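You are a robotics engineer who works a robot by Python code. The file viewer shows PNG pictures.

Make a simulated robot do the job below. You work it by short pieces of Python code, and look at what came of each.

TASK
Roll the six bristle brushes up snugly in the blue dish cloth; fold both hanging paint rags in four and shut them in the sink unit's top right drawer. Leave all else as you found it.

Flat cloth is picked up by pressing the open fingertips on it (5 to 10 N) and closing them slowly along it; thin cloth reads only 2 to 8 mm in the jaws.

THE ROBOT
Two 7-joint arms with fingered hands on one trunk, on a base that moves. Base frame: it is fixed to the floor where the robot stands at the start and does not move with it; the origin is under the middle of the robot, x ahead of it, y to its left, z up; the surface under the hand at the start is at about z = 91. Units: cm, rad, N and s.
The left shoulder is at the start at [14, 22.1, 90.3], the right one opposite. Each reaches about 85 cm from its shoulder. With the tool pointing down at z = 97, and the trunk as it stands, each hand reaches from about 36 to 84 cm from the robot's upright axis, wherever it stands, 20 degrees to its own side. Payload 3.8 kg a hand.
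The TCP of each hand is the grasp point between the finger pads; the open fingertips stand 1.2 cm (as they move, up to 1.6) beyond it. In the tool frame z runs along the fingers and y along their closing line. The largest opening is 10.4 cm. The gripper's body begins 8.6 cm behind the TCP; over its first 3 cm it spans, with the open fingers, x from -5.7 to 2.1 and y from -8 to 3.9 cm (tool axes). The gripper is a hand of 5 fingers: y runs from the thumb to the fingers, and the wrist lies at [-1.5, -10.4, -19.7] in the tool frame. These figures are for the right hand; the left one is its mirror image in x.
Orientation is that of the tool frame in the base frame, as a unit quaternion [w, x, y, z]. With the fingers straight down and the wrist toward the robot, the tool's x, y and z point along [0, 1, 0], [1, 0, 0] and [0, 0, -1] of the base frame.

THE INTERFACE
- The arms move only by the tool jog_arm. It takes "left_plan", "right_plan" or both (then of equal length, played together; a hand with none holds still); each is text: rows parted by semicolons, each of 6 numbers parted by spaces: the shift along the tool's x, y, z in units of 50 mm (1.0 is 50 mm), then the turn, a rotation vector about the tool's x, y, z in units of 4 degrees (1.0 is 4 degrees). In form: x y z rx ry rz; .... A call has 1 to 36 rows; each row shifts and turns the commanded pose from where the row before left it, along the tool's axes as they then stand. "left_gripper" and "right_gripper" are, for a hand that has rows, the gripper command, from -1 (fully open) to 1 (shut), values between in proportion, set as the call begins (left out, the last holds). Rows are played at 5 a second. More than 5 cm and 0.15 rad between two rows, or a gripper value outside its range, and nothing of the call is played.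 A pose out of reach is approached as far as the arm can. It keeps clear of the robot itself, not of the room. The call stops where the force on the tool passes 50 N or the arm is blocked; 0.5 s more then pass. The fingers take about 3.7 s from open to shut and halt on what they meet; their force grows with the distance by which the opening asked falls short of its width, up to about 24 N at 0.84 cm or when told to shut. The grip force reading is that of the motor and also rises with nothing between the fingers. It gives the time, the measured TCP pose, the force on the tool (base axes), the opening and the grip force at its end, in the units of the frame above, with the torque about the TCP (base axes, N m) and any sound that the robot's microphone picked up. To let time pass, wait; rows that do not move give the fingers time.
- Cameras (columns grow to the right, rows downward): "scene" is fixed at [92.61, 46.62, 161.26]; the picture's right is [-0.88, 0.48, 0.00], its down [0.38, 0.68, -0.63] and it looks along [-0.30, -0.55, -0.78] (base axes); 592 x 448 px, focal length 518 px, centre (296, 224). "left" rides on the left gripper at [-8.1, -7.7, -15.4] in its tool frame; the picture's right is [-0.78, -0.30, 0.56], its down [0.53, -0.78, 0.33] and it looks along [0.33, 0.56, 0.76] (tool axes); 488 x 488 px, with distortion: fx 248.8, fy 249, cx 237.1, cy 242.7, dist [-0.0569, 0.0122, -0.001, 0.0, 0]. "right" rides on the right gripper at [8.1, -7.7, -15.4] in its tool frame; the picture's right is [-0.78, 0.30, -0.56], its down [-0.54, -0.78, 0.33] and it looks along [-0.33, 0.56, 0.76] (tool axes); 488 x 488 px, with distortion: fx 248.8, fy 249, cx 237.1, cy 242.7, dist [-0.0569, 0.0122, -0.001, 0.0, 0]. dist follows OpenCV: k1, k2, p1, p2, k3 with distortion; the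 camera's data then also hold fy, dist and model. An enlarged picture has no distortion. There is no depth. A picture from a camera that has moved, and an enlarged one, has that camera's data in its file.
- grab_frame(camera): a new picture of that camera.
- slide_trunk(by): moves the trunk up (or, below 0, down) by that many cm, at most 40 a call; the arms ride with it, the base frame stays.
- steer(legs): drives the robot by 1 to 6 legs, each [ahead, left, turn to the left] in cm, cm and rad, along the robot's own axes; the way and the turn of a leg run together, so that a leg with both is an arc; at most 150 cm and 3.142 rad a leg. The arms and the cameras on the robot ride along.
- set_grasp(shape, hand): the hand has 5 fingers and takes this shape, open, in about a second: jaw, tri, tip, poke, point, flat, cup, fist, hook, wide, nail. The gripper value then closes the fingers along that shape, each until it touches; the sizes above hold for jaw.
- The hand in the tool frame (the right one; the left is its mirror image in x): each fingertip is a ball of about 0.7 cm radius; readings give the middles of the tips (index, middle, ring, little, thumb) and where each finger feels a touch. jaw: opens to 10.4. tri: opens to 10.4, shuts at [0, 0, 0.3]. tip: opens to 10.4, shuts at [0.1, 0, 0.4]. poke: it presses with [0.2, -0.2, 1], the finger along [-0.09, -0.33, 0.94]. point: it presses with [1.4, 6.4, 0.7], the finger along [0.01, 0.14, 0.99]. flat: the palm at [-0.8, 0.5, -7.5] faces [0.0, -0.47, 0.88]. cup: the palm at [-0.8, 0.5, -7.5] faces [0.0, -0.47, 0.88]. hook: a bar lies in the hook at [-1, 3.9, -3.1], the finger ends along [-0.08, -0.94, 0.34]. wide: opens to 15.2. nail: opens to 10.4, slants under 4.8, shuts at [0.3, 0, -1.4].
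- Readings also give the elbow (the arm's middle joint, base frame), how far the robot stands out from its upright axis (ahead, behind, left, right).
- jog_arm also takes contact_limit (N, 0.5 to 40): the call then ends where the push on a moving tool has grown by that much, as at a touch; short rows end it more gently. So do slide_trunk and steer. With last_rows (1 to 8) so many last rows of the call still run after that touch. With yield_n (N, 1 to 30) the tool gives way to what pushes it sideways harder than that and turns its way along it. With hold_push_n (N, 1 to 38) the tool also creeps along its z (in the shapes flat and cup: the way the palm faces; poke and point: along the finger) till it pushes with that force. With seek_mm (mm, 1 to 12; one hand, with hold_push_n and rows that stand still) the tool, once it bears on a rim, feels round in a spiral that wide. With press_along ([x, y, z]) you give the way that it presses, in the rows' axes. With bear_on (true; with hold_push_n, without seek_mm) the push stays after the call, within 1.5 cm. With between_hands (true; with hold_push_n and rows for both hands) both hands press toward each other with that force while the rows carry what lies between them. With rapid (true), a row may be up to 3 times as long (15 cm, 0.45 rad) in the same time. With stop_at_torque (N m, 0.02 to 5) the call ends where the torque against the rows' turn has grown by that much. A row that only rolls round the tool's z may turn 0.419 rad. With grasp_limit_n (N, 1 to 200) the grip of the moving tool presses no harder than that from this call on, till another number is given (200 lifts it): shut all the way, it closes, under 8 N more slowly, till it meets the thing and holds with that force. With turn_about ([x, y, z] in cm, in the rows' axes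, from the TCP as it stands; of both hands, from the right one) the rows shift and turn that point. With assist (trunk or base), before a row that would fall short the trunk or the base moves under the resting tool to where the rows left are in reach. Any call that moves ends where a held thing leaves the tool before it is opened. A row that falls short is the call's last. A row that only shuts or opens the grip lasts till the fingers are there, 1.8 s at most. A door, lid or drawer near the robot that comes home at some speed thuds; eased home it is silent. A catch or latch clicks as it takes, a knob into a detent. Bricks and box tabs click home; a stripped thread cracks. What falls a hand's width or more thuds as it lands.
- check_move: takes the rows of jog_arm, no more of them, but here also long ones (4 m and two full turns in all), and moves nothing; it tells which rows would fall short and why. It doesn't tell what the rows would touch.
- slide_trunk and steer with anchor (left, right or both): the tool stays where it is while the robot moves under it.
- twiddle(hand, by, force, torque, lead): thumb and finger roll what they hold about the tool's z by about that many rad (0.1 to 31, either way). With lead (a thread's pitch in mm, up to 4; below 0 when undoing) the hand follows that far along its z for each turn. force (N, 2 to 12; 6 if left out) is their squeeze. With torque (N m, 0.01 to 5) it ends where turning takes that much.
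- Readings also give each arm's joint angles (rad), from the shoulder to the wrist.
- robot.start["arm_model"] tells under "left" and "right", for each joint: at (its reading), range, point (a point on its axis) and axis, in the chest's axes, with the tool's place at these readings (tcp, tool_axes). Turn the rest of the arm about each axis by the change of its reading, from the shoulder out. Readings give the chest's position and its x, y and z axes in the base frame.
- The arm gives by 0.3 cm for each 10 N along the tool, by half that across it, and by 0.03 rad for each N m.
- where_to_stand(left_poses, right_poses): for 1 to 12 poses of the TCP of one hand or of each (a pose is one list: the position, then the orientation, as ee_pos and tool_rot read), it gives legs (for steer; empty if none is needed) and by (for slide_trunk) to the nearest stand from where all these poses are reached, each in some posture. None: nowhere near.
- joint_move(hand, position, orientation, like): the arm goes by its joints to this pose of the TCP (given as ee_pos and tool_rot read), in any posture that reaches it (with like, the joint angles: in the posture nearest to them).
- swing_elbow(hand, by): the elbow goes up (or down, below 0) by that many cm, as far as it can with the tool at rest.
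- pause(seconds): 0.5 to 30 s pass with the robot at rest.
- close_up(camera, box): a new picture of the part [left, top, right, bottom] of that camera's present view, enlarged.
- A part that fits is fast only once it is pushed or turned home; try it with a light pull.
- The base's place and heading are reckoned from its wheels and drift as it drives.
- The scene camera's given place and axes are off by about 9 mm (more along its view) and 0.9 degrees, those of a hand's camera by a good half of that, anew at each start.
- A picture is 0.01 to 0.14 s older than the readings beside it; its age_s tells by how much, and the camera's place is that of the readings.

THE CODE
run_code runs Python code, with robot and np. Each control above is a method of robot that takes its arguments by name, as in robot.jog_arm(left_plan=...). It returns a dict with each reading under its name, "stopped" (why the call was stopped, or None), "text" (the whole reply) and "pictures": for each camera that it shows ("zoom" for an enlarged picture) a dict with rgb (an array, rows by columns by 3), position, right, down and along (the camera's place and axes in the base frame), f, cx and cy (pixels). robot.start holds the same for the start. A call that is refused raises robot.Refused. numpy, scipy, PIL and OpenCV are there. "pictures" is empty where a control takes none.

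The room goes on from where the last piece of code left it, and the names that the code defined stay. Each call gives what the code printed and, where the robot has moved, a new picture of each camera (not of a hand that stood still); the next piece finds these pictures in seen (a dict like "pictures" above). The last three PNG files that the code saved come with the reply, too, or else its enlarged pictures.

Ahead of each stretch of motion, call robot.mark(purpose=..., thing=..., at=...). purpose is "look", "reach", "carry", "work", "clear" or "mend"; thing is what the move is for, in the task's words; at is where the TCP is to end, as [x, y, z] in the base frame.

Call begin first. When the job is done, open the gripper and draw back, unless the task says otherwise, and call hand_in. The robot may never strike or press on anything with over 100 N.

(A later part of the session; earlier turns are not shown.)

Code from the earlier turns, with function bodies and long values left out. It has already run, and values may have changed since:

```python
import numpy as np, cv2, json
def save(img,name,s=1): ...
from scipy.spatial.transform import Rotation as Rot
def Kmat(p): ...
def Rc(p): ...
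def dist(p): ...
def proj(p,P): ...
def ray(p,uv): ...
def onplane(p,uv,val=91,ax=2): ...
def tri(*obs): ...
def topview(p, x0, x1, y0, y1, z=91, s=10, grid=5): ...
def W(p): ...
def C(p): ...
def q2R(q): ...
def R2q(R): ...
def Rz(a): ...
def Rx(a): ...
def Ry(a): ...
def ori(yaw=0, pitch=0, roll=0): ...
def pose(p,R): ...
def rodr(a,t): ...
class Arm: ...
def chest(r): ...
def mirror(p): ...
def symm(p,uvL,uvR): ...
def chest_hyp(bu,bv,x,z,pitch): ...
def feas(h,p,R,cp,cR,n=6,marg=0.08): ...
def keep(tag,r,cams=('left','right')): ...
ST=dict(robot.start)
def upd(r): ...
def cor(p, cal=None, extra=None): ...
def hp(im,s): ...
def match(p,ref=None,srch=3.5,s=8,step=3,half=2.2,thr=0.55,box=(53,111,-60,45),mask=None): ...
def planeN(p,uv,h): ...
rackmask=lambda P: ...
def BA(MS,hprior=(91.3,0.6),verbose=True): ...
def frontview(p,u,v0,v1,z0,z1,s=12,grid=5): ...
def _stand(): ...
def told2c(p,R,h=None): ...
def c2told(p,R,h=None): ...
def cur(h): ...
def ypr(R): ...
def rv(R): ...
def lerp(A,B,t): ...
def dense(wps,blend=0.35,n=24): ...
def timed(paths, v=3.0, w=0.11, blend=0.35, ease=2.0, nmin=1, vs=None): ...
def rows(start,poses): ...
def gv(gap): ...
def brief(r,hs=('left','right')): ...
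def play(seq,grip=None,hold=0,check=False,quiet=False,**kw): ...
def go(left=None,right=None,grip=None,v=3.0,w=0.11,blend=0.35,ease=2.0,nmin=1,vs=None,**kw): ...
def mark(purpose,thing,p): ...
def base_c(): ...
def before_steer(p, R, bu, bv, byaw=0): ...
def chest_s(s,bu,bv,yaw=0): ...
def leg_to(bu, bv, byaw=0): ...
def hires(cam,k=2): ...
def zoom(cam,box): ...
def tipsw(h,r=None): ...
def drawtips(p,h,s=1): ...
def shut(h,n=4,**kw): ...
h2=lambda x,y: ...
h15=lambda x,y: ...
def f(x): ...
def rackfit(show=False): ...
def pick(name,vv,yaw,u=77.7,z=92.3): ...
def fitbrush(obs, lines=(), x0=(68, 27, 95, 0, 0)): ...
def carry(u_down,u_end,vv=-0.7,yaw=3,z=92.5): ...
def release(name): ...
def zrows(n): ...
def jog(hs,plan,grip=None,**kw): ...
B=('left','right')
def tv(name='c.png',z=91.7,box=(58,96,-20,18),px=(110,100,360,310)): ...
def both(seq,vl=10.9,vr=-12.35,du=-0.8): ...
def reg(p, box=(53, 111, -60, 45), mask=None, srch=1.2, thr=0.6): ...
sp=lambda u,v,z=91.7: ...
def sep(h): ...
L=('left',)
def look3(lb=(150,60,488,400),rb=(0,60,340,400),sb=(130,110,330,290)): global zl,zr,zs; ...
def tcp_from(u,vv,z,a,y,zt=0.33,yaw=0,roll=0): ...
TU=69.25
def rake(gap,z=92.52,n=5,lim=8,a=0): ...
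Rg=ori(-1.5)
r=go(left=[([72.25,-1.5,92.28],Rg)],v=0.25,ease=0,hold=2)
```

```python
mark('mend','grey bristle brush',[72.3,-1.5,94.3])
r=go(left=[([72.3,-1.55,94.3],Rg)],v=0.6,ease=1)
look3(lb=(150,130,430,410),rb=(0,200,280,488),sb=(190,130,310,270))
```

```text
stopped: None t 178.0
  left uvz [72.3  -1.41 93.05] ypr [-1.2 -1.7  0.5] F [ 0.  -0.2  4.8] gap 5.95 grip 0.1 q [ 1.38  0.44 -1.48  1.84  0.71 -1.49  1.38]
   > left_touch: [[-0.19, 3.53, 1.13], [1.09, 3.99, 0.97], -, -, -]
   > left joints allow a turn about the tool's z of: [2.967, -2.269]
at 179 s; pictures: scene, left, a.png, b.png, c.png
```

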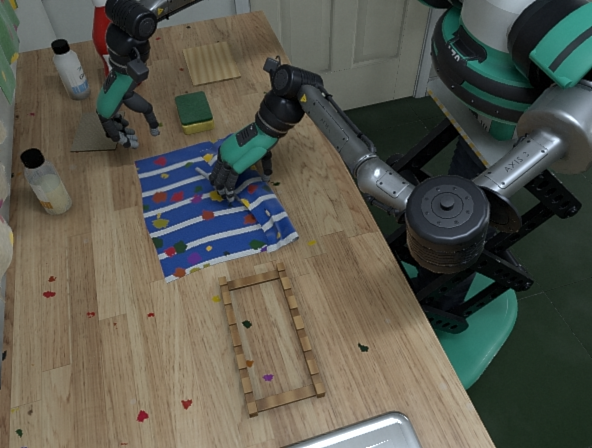

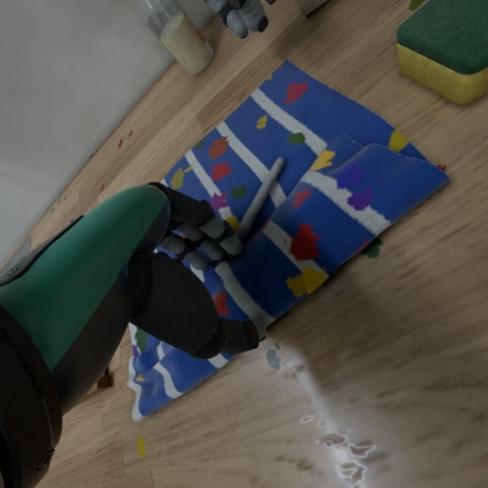

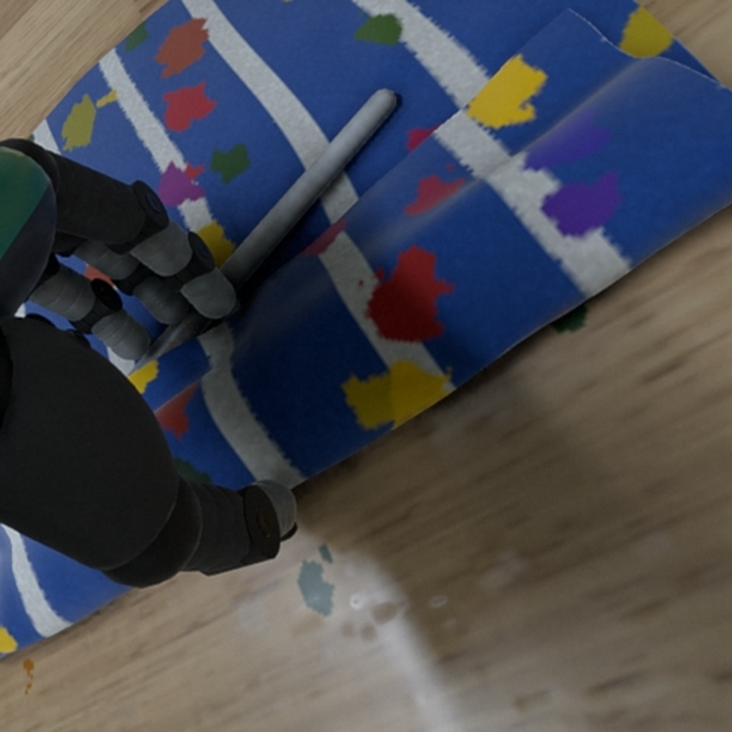

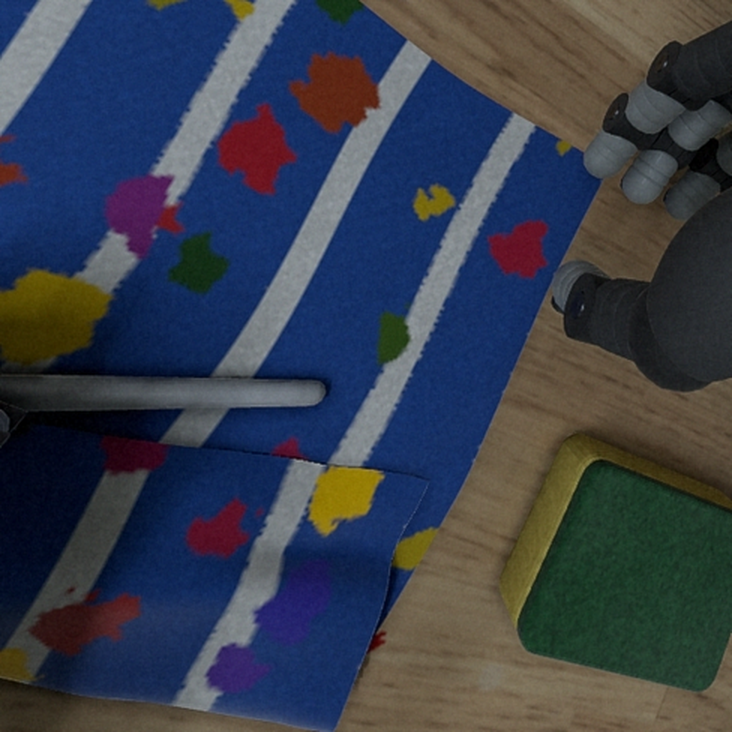

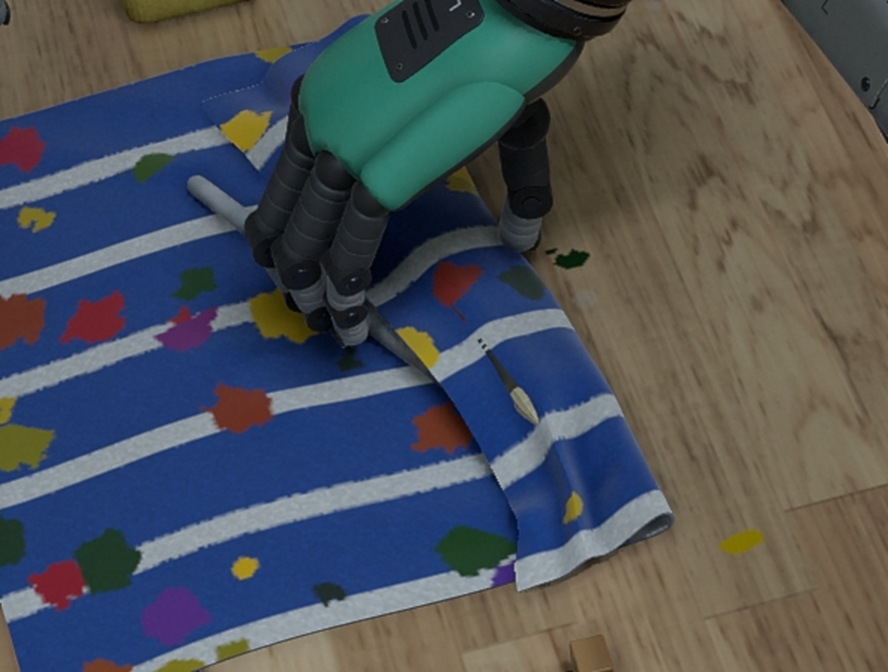

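```python
r=go(left=[([72.3,-1.5,94.8],ori(-1.5,-0.5))],v=0.6,ease=1,hold=1)
CMD={}
def start(h): return CMD[h] if h in CMD else cur(h)
def play(seq,grip=None,hold=0,check=False,quiet=False,**kw):
    st={h:start(h) for h in seq}
    seq={h:list(s)+[s[-1] if len(s) else st[h]]*hold for h,s in seq.items()}
    N=len(next(iter(seq.values()))); r=None
    nch=int(np.ceil(N/36)); per=int(np.ceil(N/nch))
    if check:
        k=nch; a={h+'_plan':rows(st[h],(seq[h][::-1][::k])[::-1]) for h in seq}
        r=robot.check_move(**a); print('check',N,'rows:','\n'.join(l for l in r['text'].split('\n') if 'fingertips at' not in l)); return r
    for i in range(0,N,per):
        a={h+'_plan':rows(st[h] if i==0 else seq[h][i-1],seq[h][i:i+per]) for h in seq}
        if grip and i==0:
            for h,g in grip.items(): a[h+'_gripper']=gv(g)
        r=upd(robot.jog_arm(**a,**kw))
        if r['stopped']: break
    for h in seq:
        CMD.pop(h,None)
        if not r['stopped'] and not any(k in kw for k in('hold_push_n','yield_n','assist')):
            f=np.linalg.norm(r[h+'_contact_force']); d=np.linalg.norm(cur(h)[0]-seq[h][-1][0])
            if f>2.2 or d<0.25: CMD[h]=seq[h][-1]
            else: print('   (aim and place differ by',round(d,2),h,')')
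    if not quiet or r['stopped']: brief(r,tuple(seq))
    return r
def go(left=None,right=None,grip=None,v=3.0,w=0.11,blend=0.35,ease=2.0,nmin=1,vs=None,**kw):
    paths={h:[start(h)]+list(wp) for h,wp in(('left',left),('right',right)) if wp is not None}
    return play(timed(paths,v,w,blend,ease,nmin,vs),grip,**kw)
def jog(hs,plan,grip=None,**kw):
    a={h+'_plan':(plan[h] if isinstance(plan,dict) else plan) for h in hs}
    if grip is not None:
        for h in hs: a[h+'_gripper']=gv(grip)
    r=upd(robot.jog_arm(**a,**kw)); brief(r,hs)
    for h in hs: CMD.pop(h,None)
    return r
_brief=brief
def brief(r,hs=('left','right')):
    r=dict(r); r['text']='\n'.join(l for l in r['text'].split('\n') if 'joints allow' not in l and not any(l.startswith(o+'_mean') for o in B if o not in hs)); _brief(r,hs)
look3(lb=(150,130,430,410),rb=(0,200,280,488),sb=(190,130,310,270))
```

```text
stopped: None t 182.1
  left uvz [72.22 -1.48 94.6 ] ypr [-1.7 -1.1 -0.1] F [-0.1  0.1  0.1] gap 5.5 grip 0.0 q [ 1.4   0.45 -1.46  1.86  0.73 -1.5   1.36]
   > left joints allow a turn about the tool's z of: [3.142, -2.094]
at 182 s; pictures: scene, left, a.png, b.png, c.png
```

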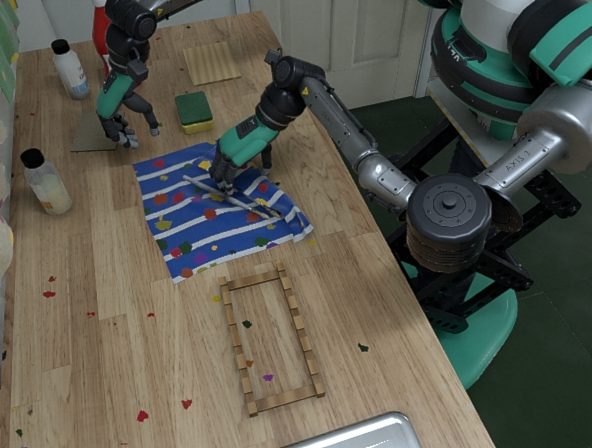

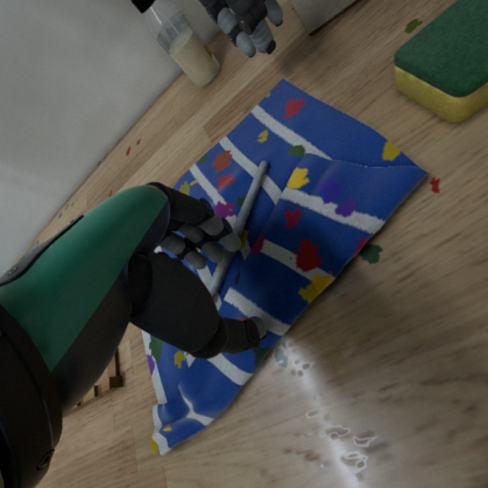

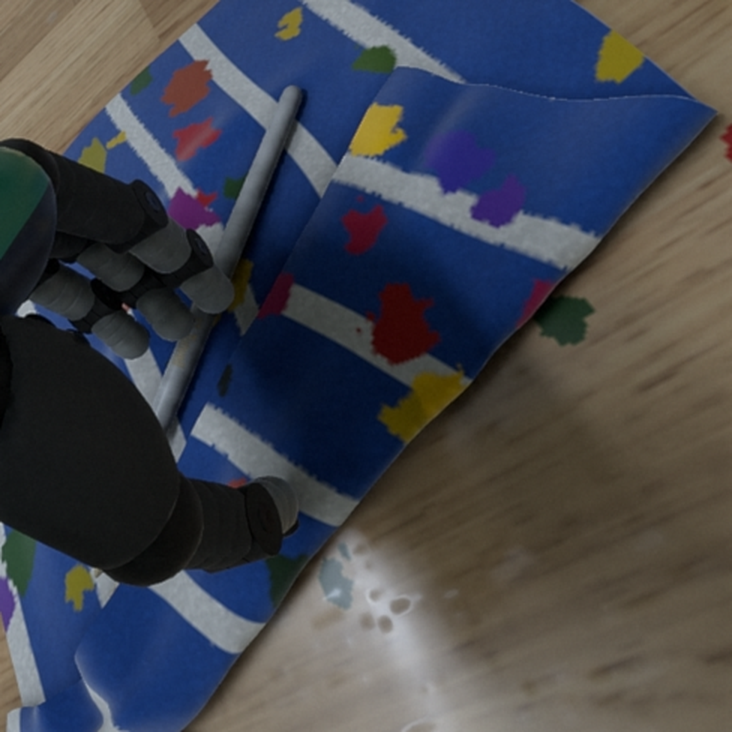

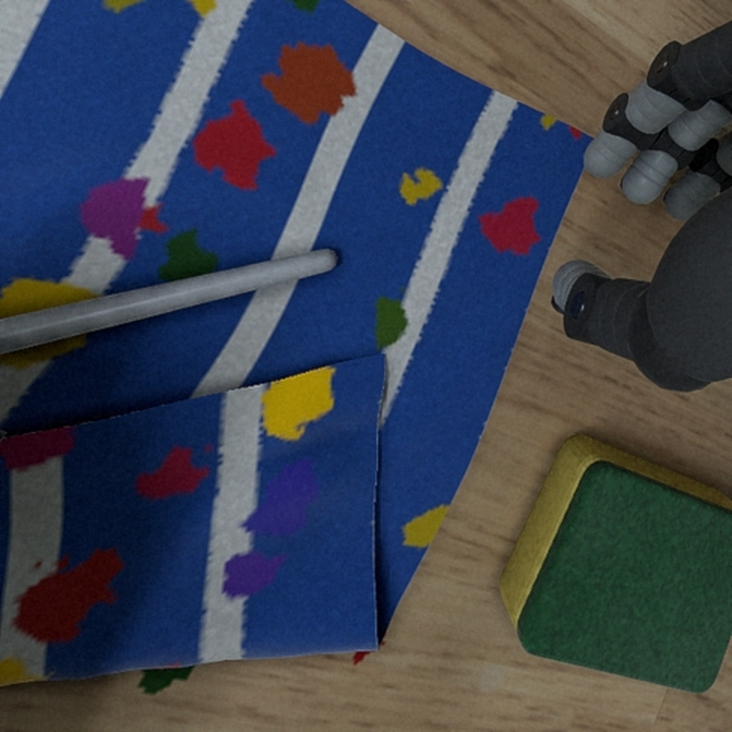

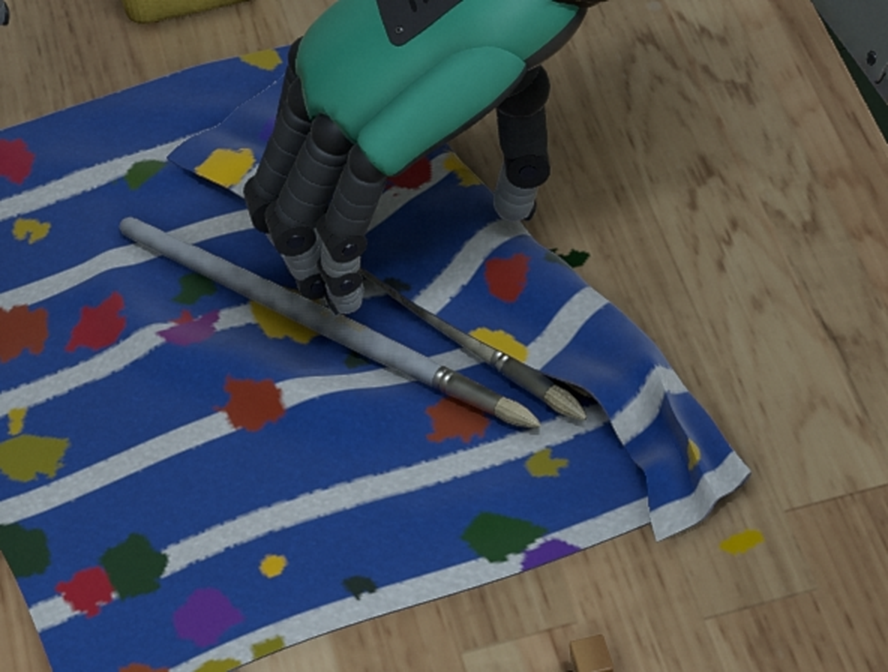

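```python
zs=tv('c.png',z=91.8,box=(58,96,-20,18))
HL=reg(hires('left',2)); HR=reg(hires('right',2))
save(topview(cor(HL),58,96,-20,18,91.8,20),'a.png'); save(topview(cor(HR),58,96,-20,18,91.8,20),'b.png')
```

```text
left 64 med 0.021 shift [ 0.09  0.11 -0.04] [-0.09  0.17  0.04]
right 49 med 0.027 shift [0.02 0.25 0.19] [-0.05  0.17  0.01]
at 182 s; pictures: c.png, a.png, b.png
```

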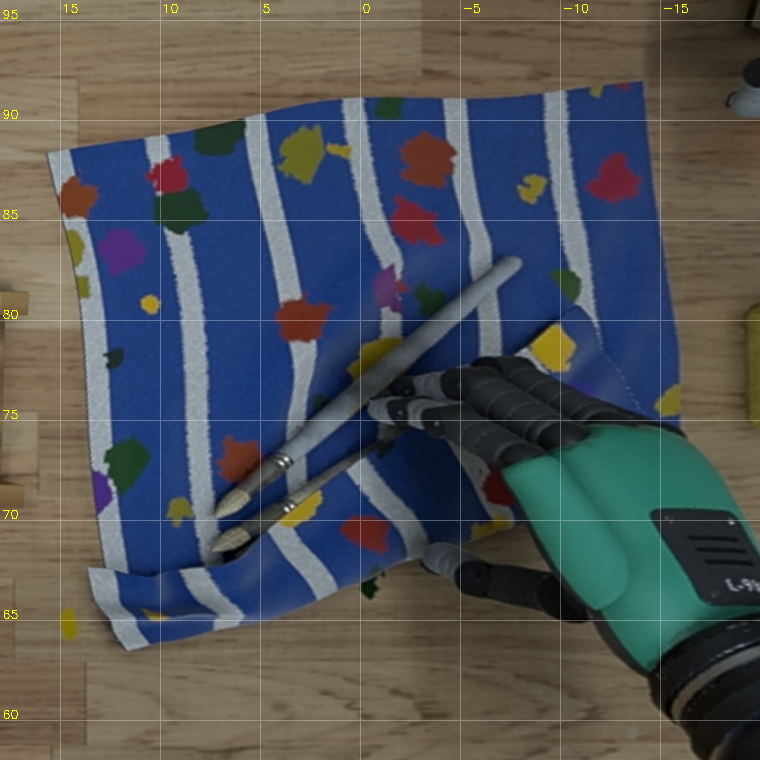

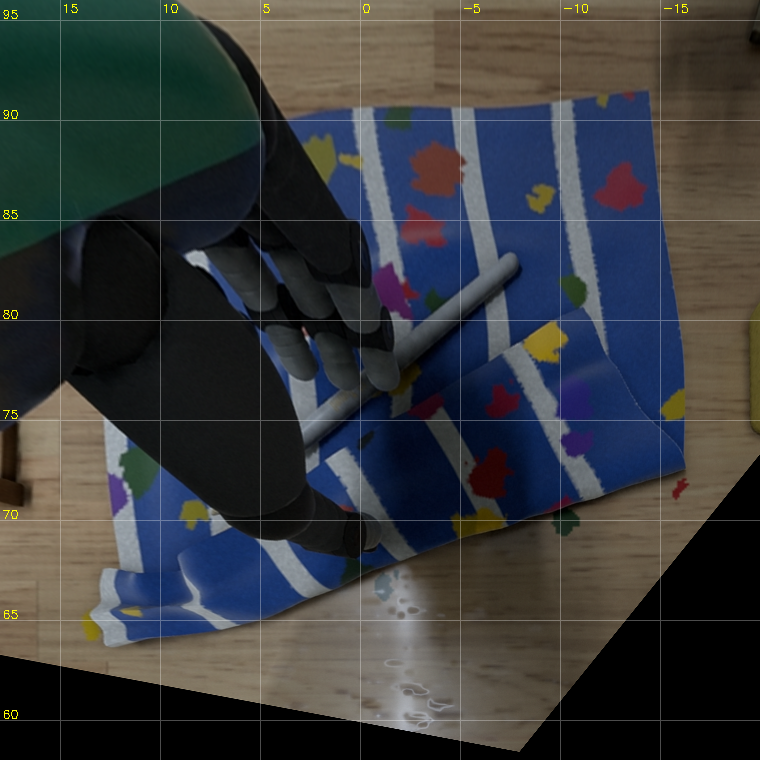

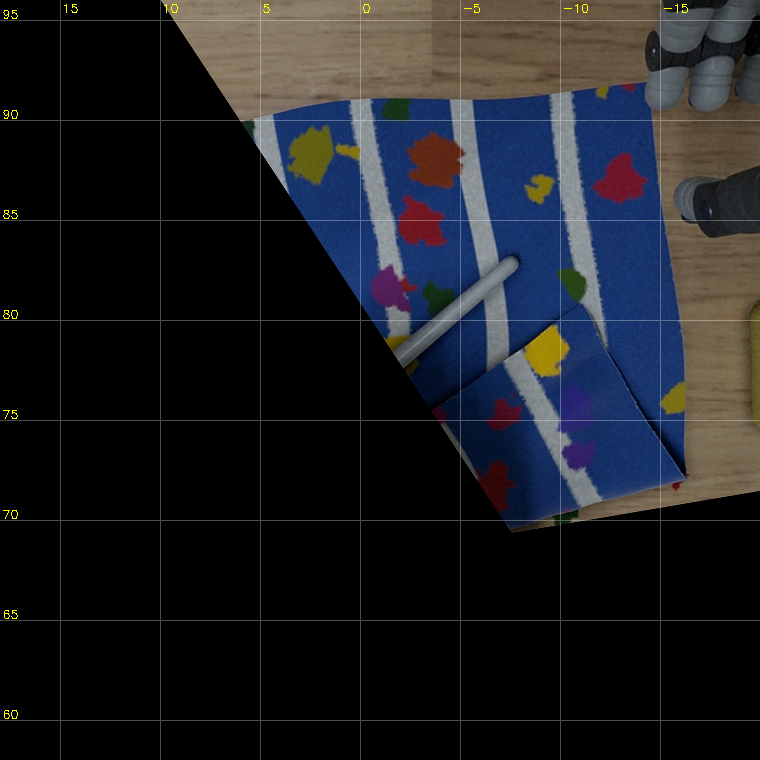

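```python
YW=6.9
pl=np.array([86.05,11.5,93.5]); pr=np.array([88.7,-11.75,93.5]); p0=cur('left')[0]
mark('mend','far edge of the blue dish cloth',pl)
kw=dict(left=[(p0+[1,1,2.8],ori(0)),(pl+[-0.5,-0.3,3.2],ori(YW)),(pl,ori(YW))],right=[(pr+[-0.4,-1.8,4.8],ori(1,-14)),(pr+[0,-0.3,3],ori(YW,-2)),(pr,ori(YW))],vs=[1.5,2.4,0.9],blend=0.3)
c=go(check=True,**kw)
def both2(seq,half=11.6,vc=-0.6):
    L_=[];R_=[]
    for uc,z,a,yw in seq:
        t=np.array([-np.sin(np.radians(yw)),np.cos(np.radians(yw)),0]); c=np.array([uc,vc,z])
        L_.append((c+half*t,ori(yw,a))); R_.append((c-half*t,ori(yw,a)))
    return dict(left=L_,right=R_)
for a in (20,35):
    k2=both2([(87.4,93,0,YW),(84,97,5,YW),(72,98,a*0.7,YW),(62,94.5,a,YW)])
    go(check=True,left=kw['left']+k2['left'],right=kw['right']+k2['right'])
if 'every row' in c['text']:
    r=go(grip={'left':2.8,'right':2.8},**kw)
    zl=zoom('left',[130,170,400,440]); save(drawtips(zl,'left'),'a.png',1.2)
    zr=zoom('right',[90,170,360,440]); save(drawtips(zr,'right'),'b.png',1.2)
```

```text
check 15 rows: every row is in reach
check 19 rows: left hand would fall short: row 18, 19 (row 18: joint 4 at its end (1 is at the shoulder); short by 2.0 cm and 0.017 rad; the last pose is in reach with the trunk moved by 5.0 cm; with assist the robot looks for a place from which the rows are in reach)
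right hand would fall short: row 18, 19 (row 18: joint 3, 4, 5 at its end (1 is at the shoulder); short by 1.1 cm and 0.017 rad; the last pose is in reach with the trunk moved by 5.0 cm; with assist the robot looks for a place from which the rows are in reach)
check 19 rows: left hand would fall short: row 17, 18, 19 (row 17: joint 4 at its end (1 is at the shoulder); short by 0.4 cm and 0.0 rad; the last pose is in reach with the trunk moved by 5.0 cm; with assist the robot looks for a place from which the rows are in reach)
right hand would fall short: row 15, 16, 17, 18 (row 15: joint 5 at its end (1 is at the shoulder); short by 1.7 cm and 0.035 rad; the last pose is in reach with the trunk moved by 5.0 cm; with assist the robot looks for a place from which the rows are in reach)
stopped: None t 185.5
  left uvz [86.1  11.46 93.42] ypr [ 6.9 -0.4  0.1] F [0.1 0.1 0.2] gap 2.86 grip 0.0 q [ 1.4   0.56 -1.4   1.45  0.79 -1.24  1.09]
  right uvz [ 88.73 -11.82  93.49] ypr [ 6.9 -0.1 -0.3] F [-0.   0.1 -0.3] gap 2.83 grip 0.0 q [ 1.5   0.55 -1.54  1.32 -2.13  1.   -2.35]
at 185 s; pictures: scene, right, left, a.png, b.png
```

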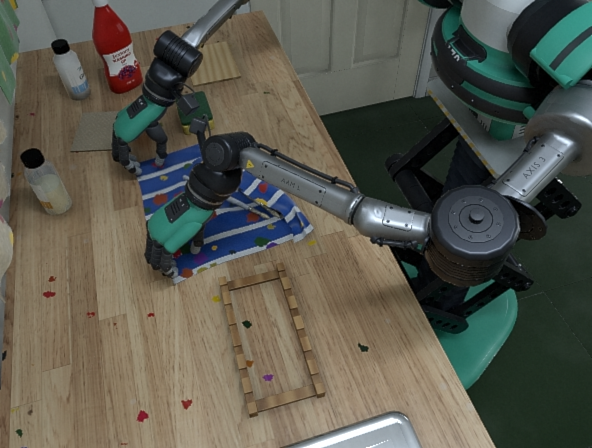

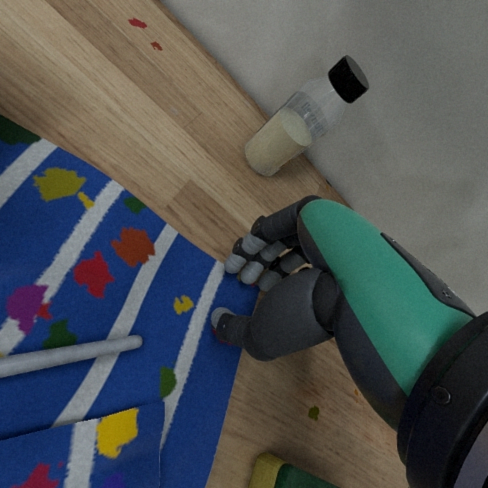

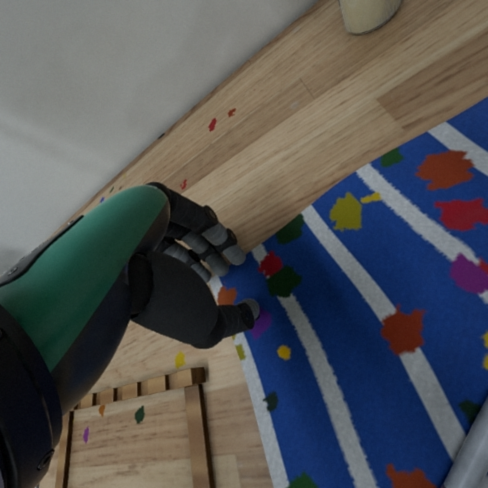

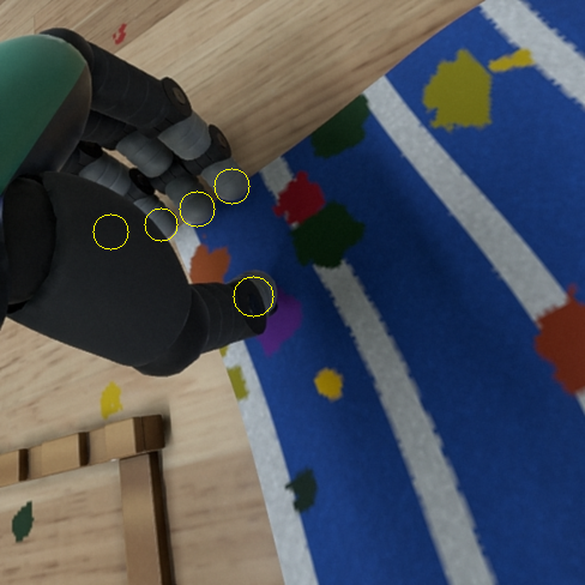

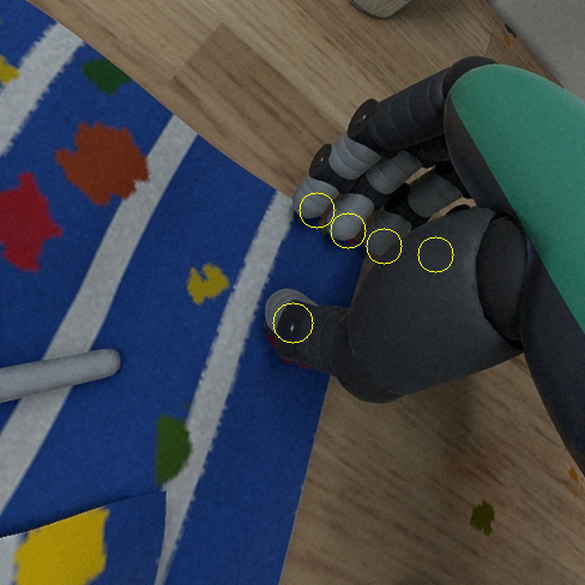

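```python
def pinch(hs,dz=1.05,dy=None,lim=7.8,push=6.5):
    dy=dy or {}
    r=jog(hs,{h:f'0 {dy.get(h,0)/5:.3f} {dz*0.4/5:.3f} 0 0 0;0 0 {dz*0.35/5:.3f} 0 0 0;0 0 {dz*0.25/5:.3f} 0 0 0;'+zrows(3) for h in hs},hold_push_n=push)
    n=int(3+ST[hs[0]+'_finger_gap']*1.5)
    r=jog(hs,zrows(n),grip=0,hold_push_n=push,grasp_limit_n=lim); print({h:sep(h) for h in hs}); return r
mark('work','far edge of the blue dish cloth',[86,11.5,92.3])
r=pinch(B,dy={'right':-0.25,'left':-0.1})
look3(lb=(130,170,400,440),rb=(90,170,360,440),sb=(110,120,330,300))
```

```text
stopped: None t 187.2
  left uvz [85.97 11.48 92.32] ypr [ 6.9  0.3 -0.2] F [0.2 1.  7.2] gap 2.71 grip 0.0 q [ 1.37  0.56 -1.4   1.45  0.76 -1.22  1.1 ]
  right uvz [ 88.48 -11.79  92.47] ypr [ 6.9  0.4 -0.2] F [ 0.4 -1.4  7.7] gap 2.69 grip 0.1 q [ 1.49  0.56 -1.54  1.32 -2.16  0.98 -2.33]
   > left_mean force: [0.47, 0.87, 8.3]
   > right_mean force: [0.02, -1.16, 8.56]
stopped: None t 189.2
  left uvz [85.9  11.39 92.29] ypr [ 6.7 -0.2 -0.1] F [-1.  -0.3  5.5] gap 0.0 grip 7.2 q [ 1.37  0.56 -1.4   1.44  0.77 -1.23  1.1 ]
  right uvz [ 88.36 -11.79  92.49] ypr [ 7.1  0.3 -0.1] F [-1.6  0.6  7.1] gap 0.0 grip 7.0 q [ 1.48  0.56 -1.54  1.33 -2.15  0.98 -2.33]
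   > left_mean force: [0.2, -0.44, 6.58]
   > right_mean force: [-0.46, 0.49, 6.57]
{'left': array([0.97, 1.14]), 'right': array([1.39, 1.64])}
at 189 s; pictures: scene, right, left, a.png, b.png, c.png
```

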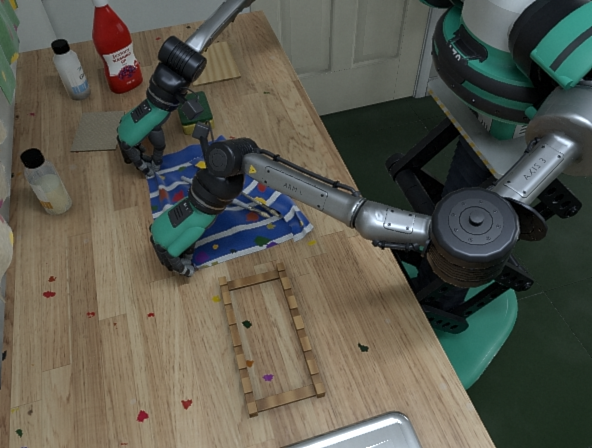

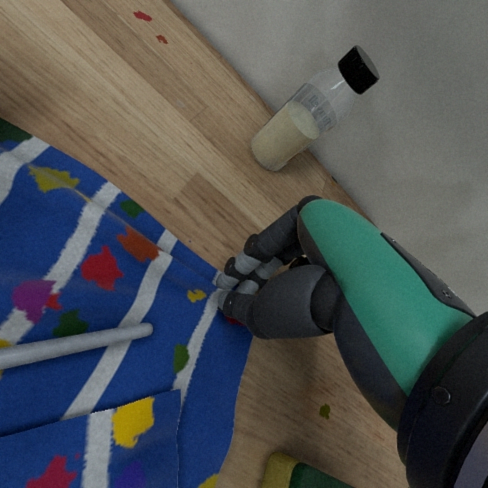

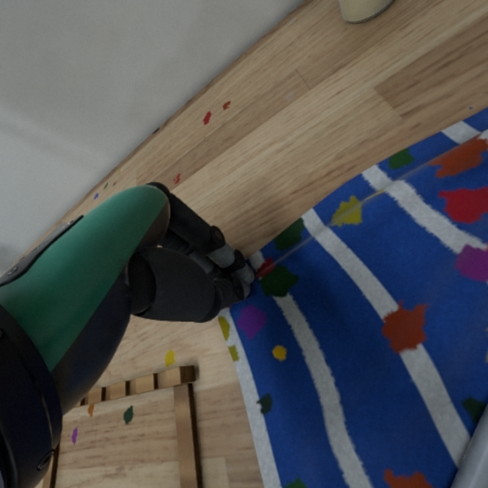

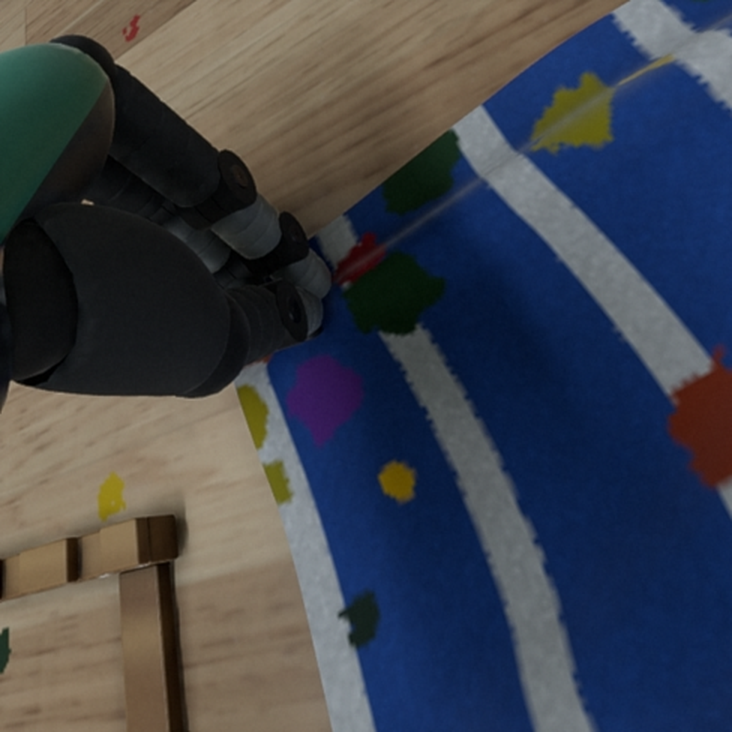

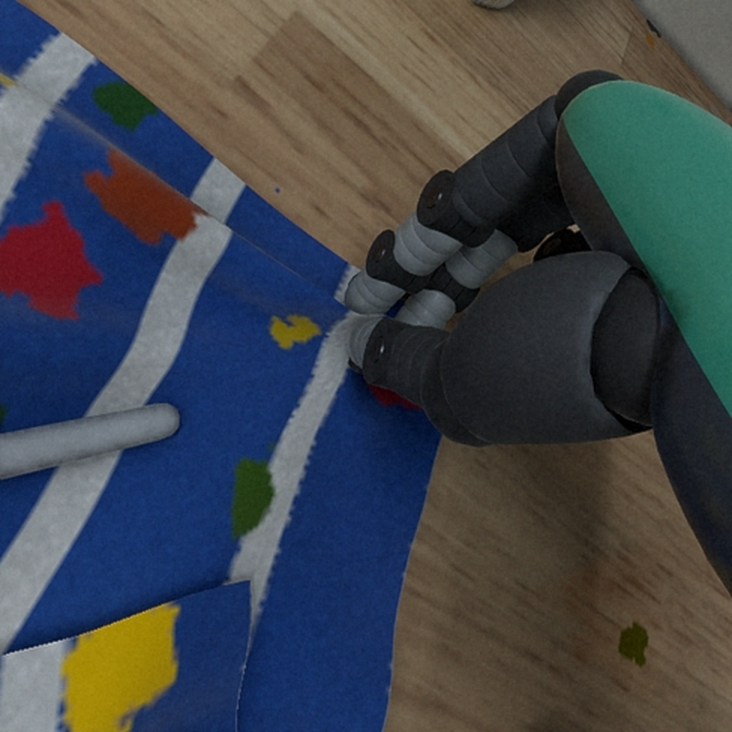

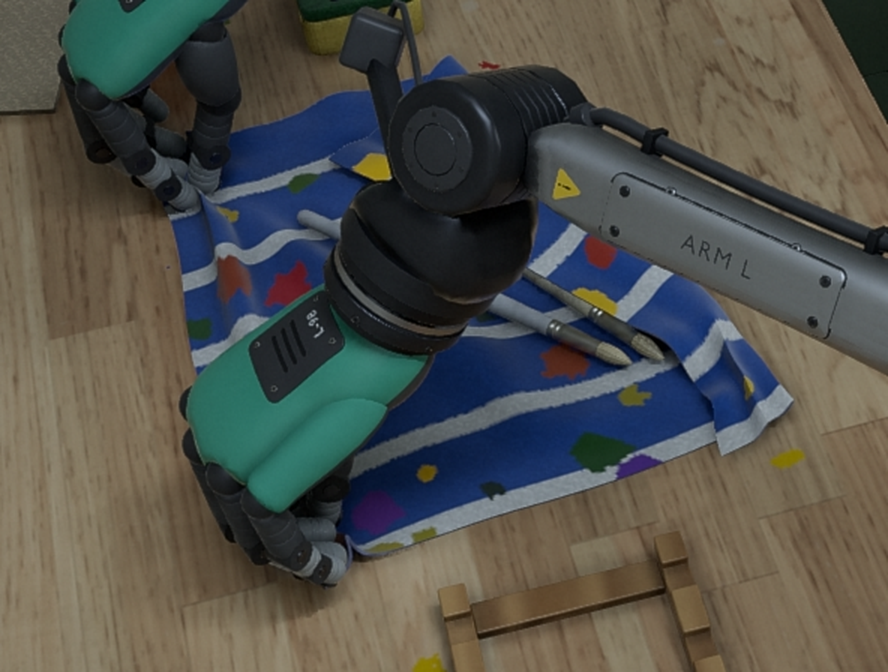

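```python
mark('mend','far left corner of the blue dish cloth',[84.7,11.3,92.3])
r=go(left=[([85.8,11.35,93.6],ori(YW,1)),([84.7,11.3,93.6],ori(YW,2))],grip={'left':3.8},v=0.6,ease=1,nmin=7)
zl=zoom('left',[130,170,400,440]); save(drawtips(zl,'left'),'a.png',1.2)
save(topview(cor(zl),78,94,0,18,91.4,30),'b.png'); print(tipsw('left').round(2))
```

```text
(aim and place differ by 0.3 left )
stopped: None t 191.4
  left uvz [84.71 11.42 93.33] ypr [6.9 2.2 0.3] F [-0.   0.2  0. ] gap 3.74 grip 0.0 q [ 1.37  0.6  -1.4   1.55  0.72 -1.26  1.15]
[[87.4  11.11 92.95]
 [87.08 12.77 93.03]
 [86.92 14.5  93.31]
 [87.04 15.96 94.6 ]
 [82.05 11.12 92.97]]
at 191 s; pictures: scene, left, a.png, b.png
```

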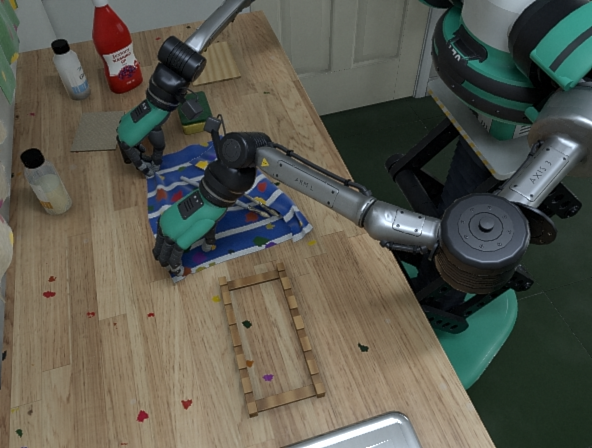

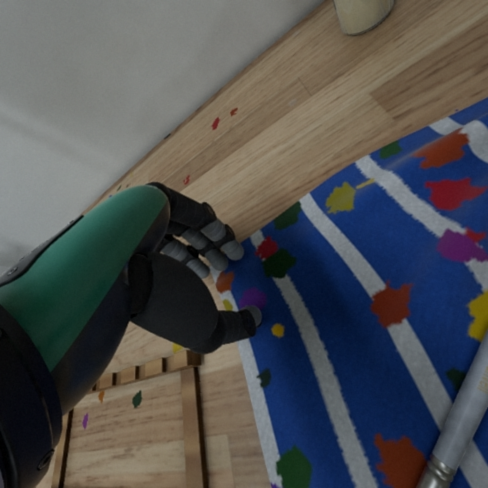

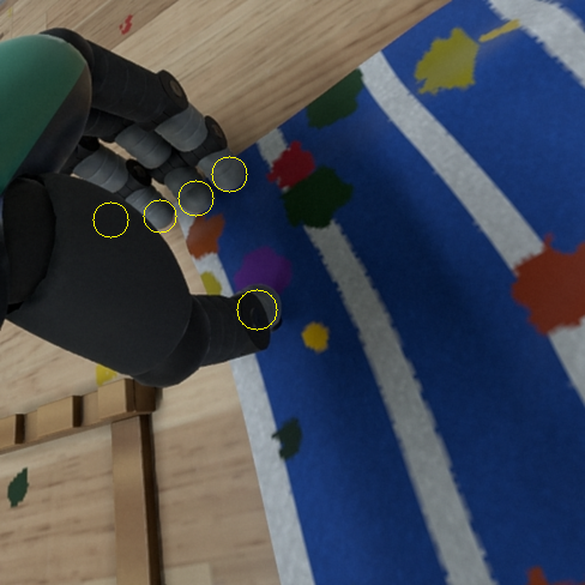

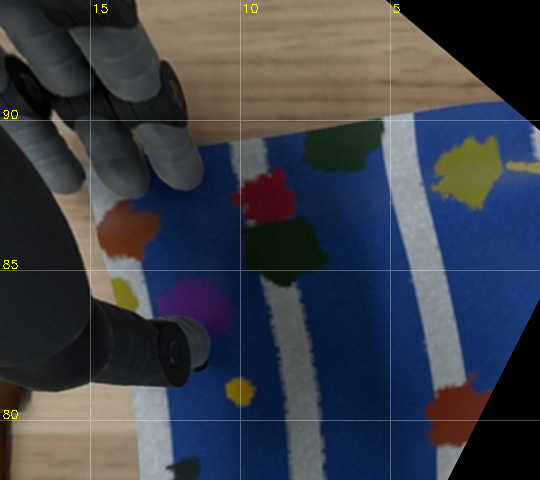

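```python
r=pinch(L,dz=0.9,dy={'left':0.8},push=7.5)
print(r['left_fingertips'])
zl=zoom('left',[130,170,400,440]); save(zl['rgb'],'a.png',1.2)
```

```text
stopped: None t 193.1
  left uvz [85.6  11.42 92.34] ypr [6.9 2.1 0.2] F [-0.3 -0.1  7.8] gap 3.79 grip 0.0 q [ 1.36  0.57 -1.4   1.5   0.71 -1.23  1.13]
   > left_mean force: [-0.99, 0.22, 9.66]
   > left_touch: [-, -, -, -, [-0.31, -3.01, 1.2]]
stopped: None t 195.8
  left uvz [85.63 11.36 92.31] ypr [6.9 2.3 0.3] F [-1.  -1.1  5.8] gap 0.0 grip 7.5 q [ 1.36  0.57 -1.4   1.5   0.7  -1.23  1.14]
   > left_mean force: [-1.68, -0.21, 7.18]
{'left': array([1.03, 1.14])}
[[-0.6, 0.32, 0.39], [1.11, -0.08, 0.39], [2.79, -0.07, 0.06], [4.28, 0.16, -1.16], [0.04, -0.48, 0.33]]
at 196 s; pictures: scene, left, a.png
```

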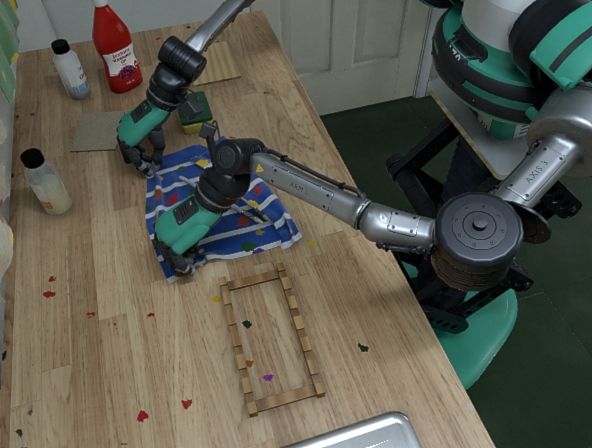

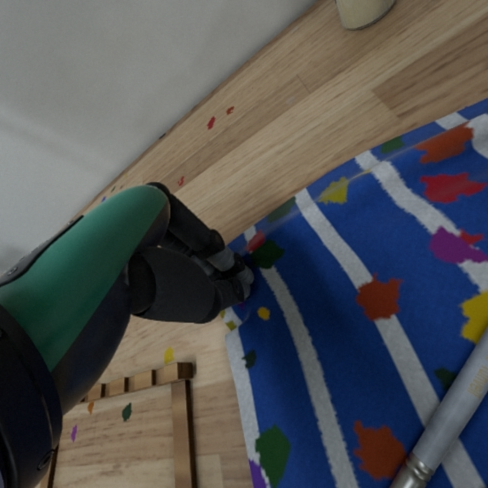

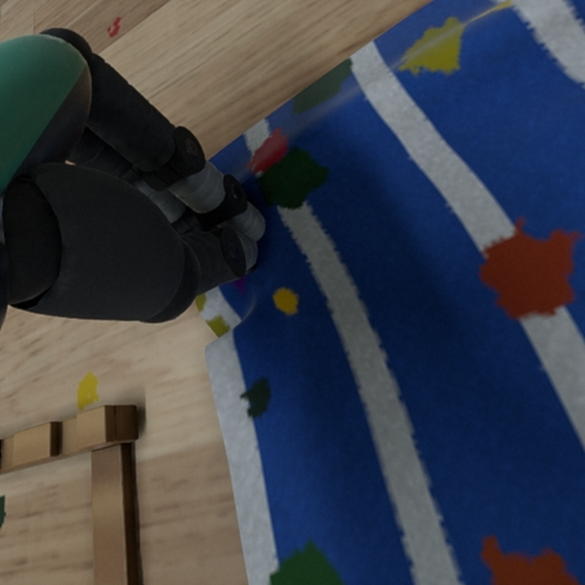

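```python
r=go(left=[([85.8,11.4,93.7],ori(6,1.5)),([87.9,11.6,93.6],ori(2,0.8))],grip={'left':3.4},v=0.6,ease=1,nmin=7,hold=1)
T0=C(r['left_torque']); print('tq0',T0)
zl=zoom('left',[130,170,400,440]); save(topview(cor(zl),80,96,0,18,91.4,30),'b.png'); print(tipsw('left').round(2))
tv()
```

```text
(aim and place differ by 0.36 left )
stopped: None t 197.7
  left uvz [87.87 11.7  93.26] ypr [2.  0.4 0.1] F [-0.2 -0.1  0.1] gap 3.26 grip 0.0 q [ 1.38  0.54 -1.37  1.37  0.81 -1.16  0.95]
tq0 [ 0.01573243 -0.02743156  0.01      ]
[[90.29 11.16 92.9 ]
 [90.25 12.97 92.87]
 [90.19 14.61 93.24]
 [90.4  16.04 94.53]
 [85.36 11.64 92.9 ]]
at 198 s; pictures: scene, left, b.png, c.png
```

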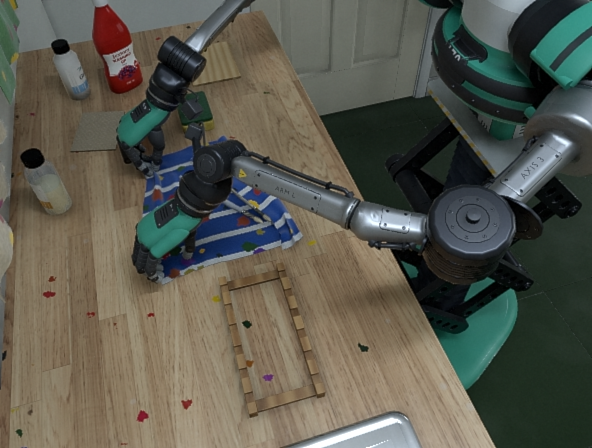

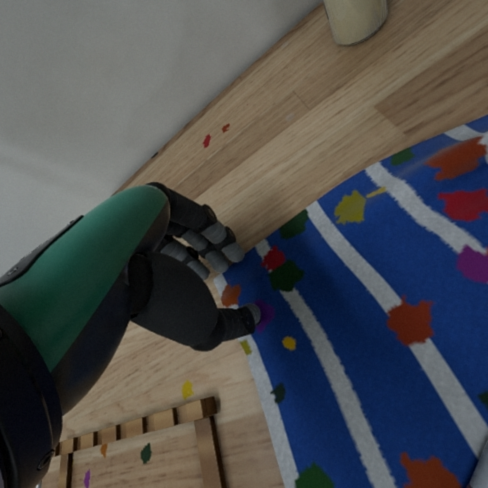

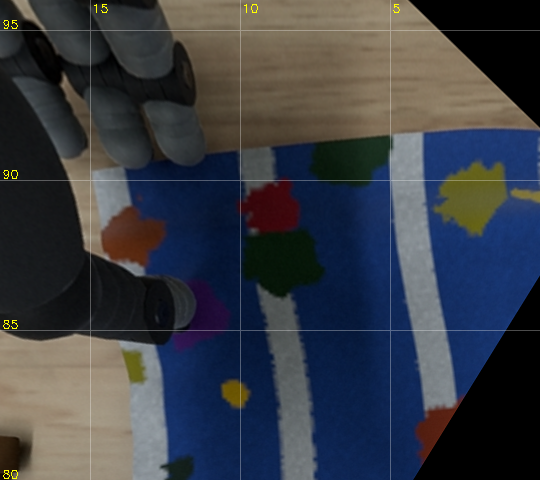

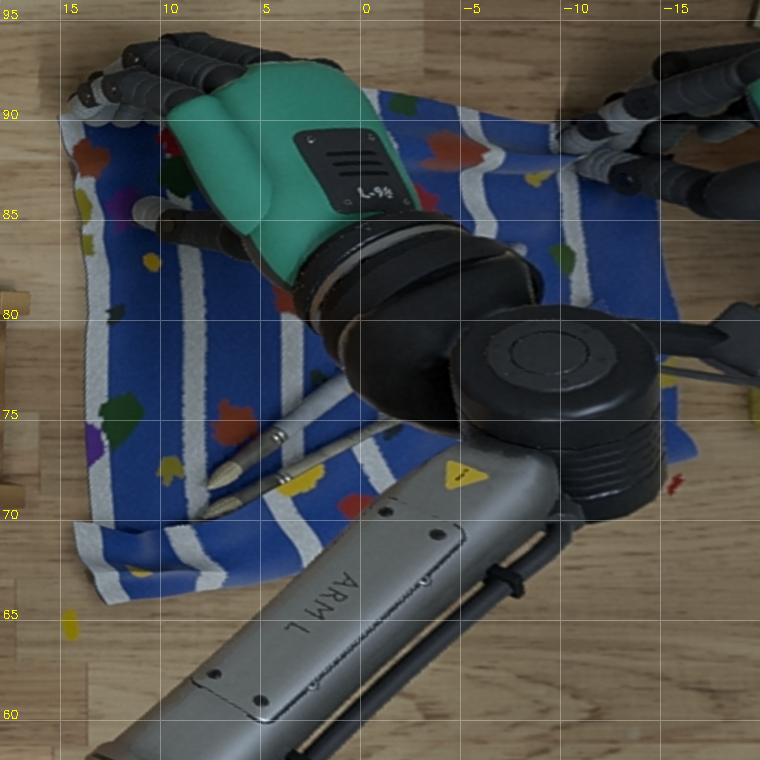

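```python
def loadoff(h,r,T0,F0):
    R=cur(h)[1]; T=R.T@(C(r[h+'_torque'])-T0); F=R.T@(C(r[h+'_contact_force'])-F0)
    # contact at (x,y,1.15): Tx = y*Fz - z*Fy
    return (T[0]*100+1.15*F[1])/F[2] if abs(F[2])>1 else 0.0
def pinch(hs,dz=1.0,dy=None,lim=7.8,push=8):
    dy=dy or {}
    T0={h:C(ST[h+'_torque']) for h in hs}; F0={h:C(ST[h+'_contact_force']) for h in hs}
    r=jog(hs,{h:f'0 {dy.get(h,0)/5:.3f} {dz*0.4/5:.3f} 0 0 0;0 0 {dz*0.35/5:.3f} 0 0 0;0 0 {dz*0.25/5:.3f} 0 0 0;'+zrows(3) for h in hs},hold_push_n=push)
    for it in range(3):
        off={h:loadoff(h,r,T0[h],F0[h])/(ST[h+'_finger_gap']/2+0.8) for h in hs}; print('load balance (+fingers,-thumb)',{h:round(o,2) for h,o in off.items()})
        if max(abs(o) for o in off.values())<0.5: break
        # fingers bear too much: lift the finger side (turn about -x... sign from y x z)
        r=jog(hs,{h:f'0 0 0 {(-0.9*o if abs(o)>0.3 else 0)/4:.3f} 0 0;'+zrows(2) for h,o in off.items()},hold_push_n=push)
    n=int(3+ST[hs[0]+'_finger_gap']*1.5)
    r=jog(hs,zrows(n),grip=0,hold_push_n=push,grasp_limit_n=lim); print({h:sep(h) for h in hs}); return r
# check the sign: a turn about tool -x must raise the pitch
print(ypr(ori(0,0)@Rot.from_rotvec([-0.05,0,0]).as_matrix()))
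mark('work','far edge of the blue dish cloth',[87.6,11.7,92.3])
r=pinch(L,dz=0.85,dy={'left':-0.3})
print(r['left_fingertips'])
zl=zoom('left',[130,170,400,440]); save(zl['rgb'],'a.png',1.2)
```

```text
[-0.   2.9  0. ]
stopped: None t 199.2
  left uvz [87.65 11.65 92.31] ypr [2.  0.8 0.1] F [-0.9  0.7  8.3] gap 3.41 grip 0.1 q [ 1.36  0.54 -1.37  1.38  0.78 -1.15  0.96]
   > left_mean force: [-0.74, 0.36, 10.43]
   > left_touch: [-, -, -, -, [-0.4, -2.84, 1.23]]
load balance (+fingers,-thumb) {'left': np.float64(-0.45)}
stopped: None t 201.3
  left uvz [87.64 11.6  92.34] ypr [ 2.   1.  -0.1] F [-0.2 -0.5  8.6] gap 0.0 grip 7.7 q [ 1.36  0.54 -1.37  1.38  0.78 -1.15  0.97]
   > left_mean force: [-0.47, -0.04, 8.05]
   > left_touch: [-, -, -, -, [-0.24, -1.25, 1.29]]
{'left': array([1.55, 1.61])}
[[-0.71, 0.39, 0.46], [1.07, 0.29, 0.37], [2.8, 0.01, -0.05], [4.23, 0.16, -1.2], [0.05, -0.96, 0.39]]
at 201 s; pictures: scene, left, a.png
```

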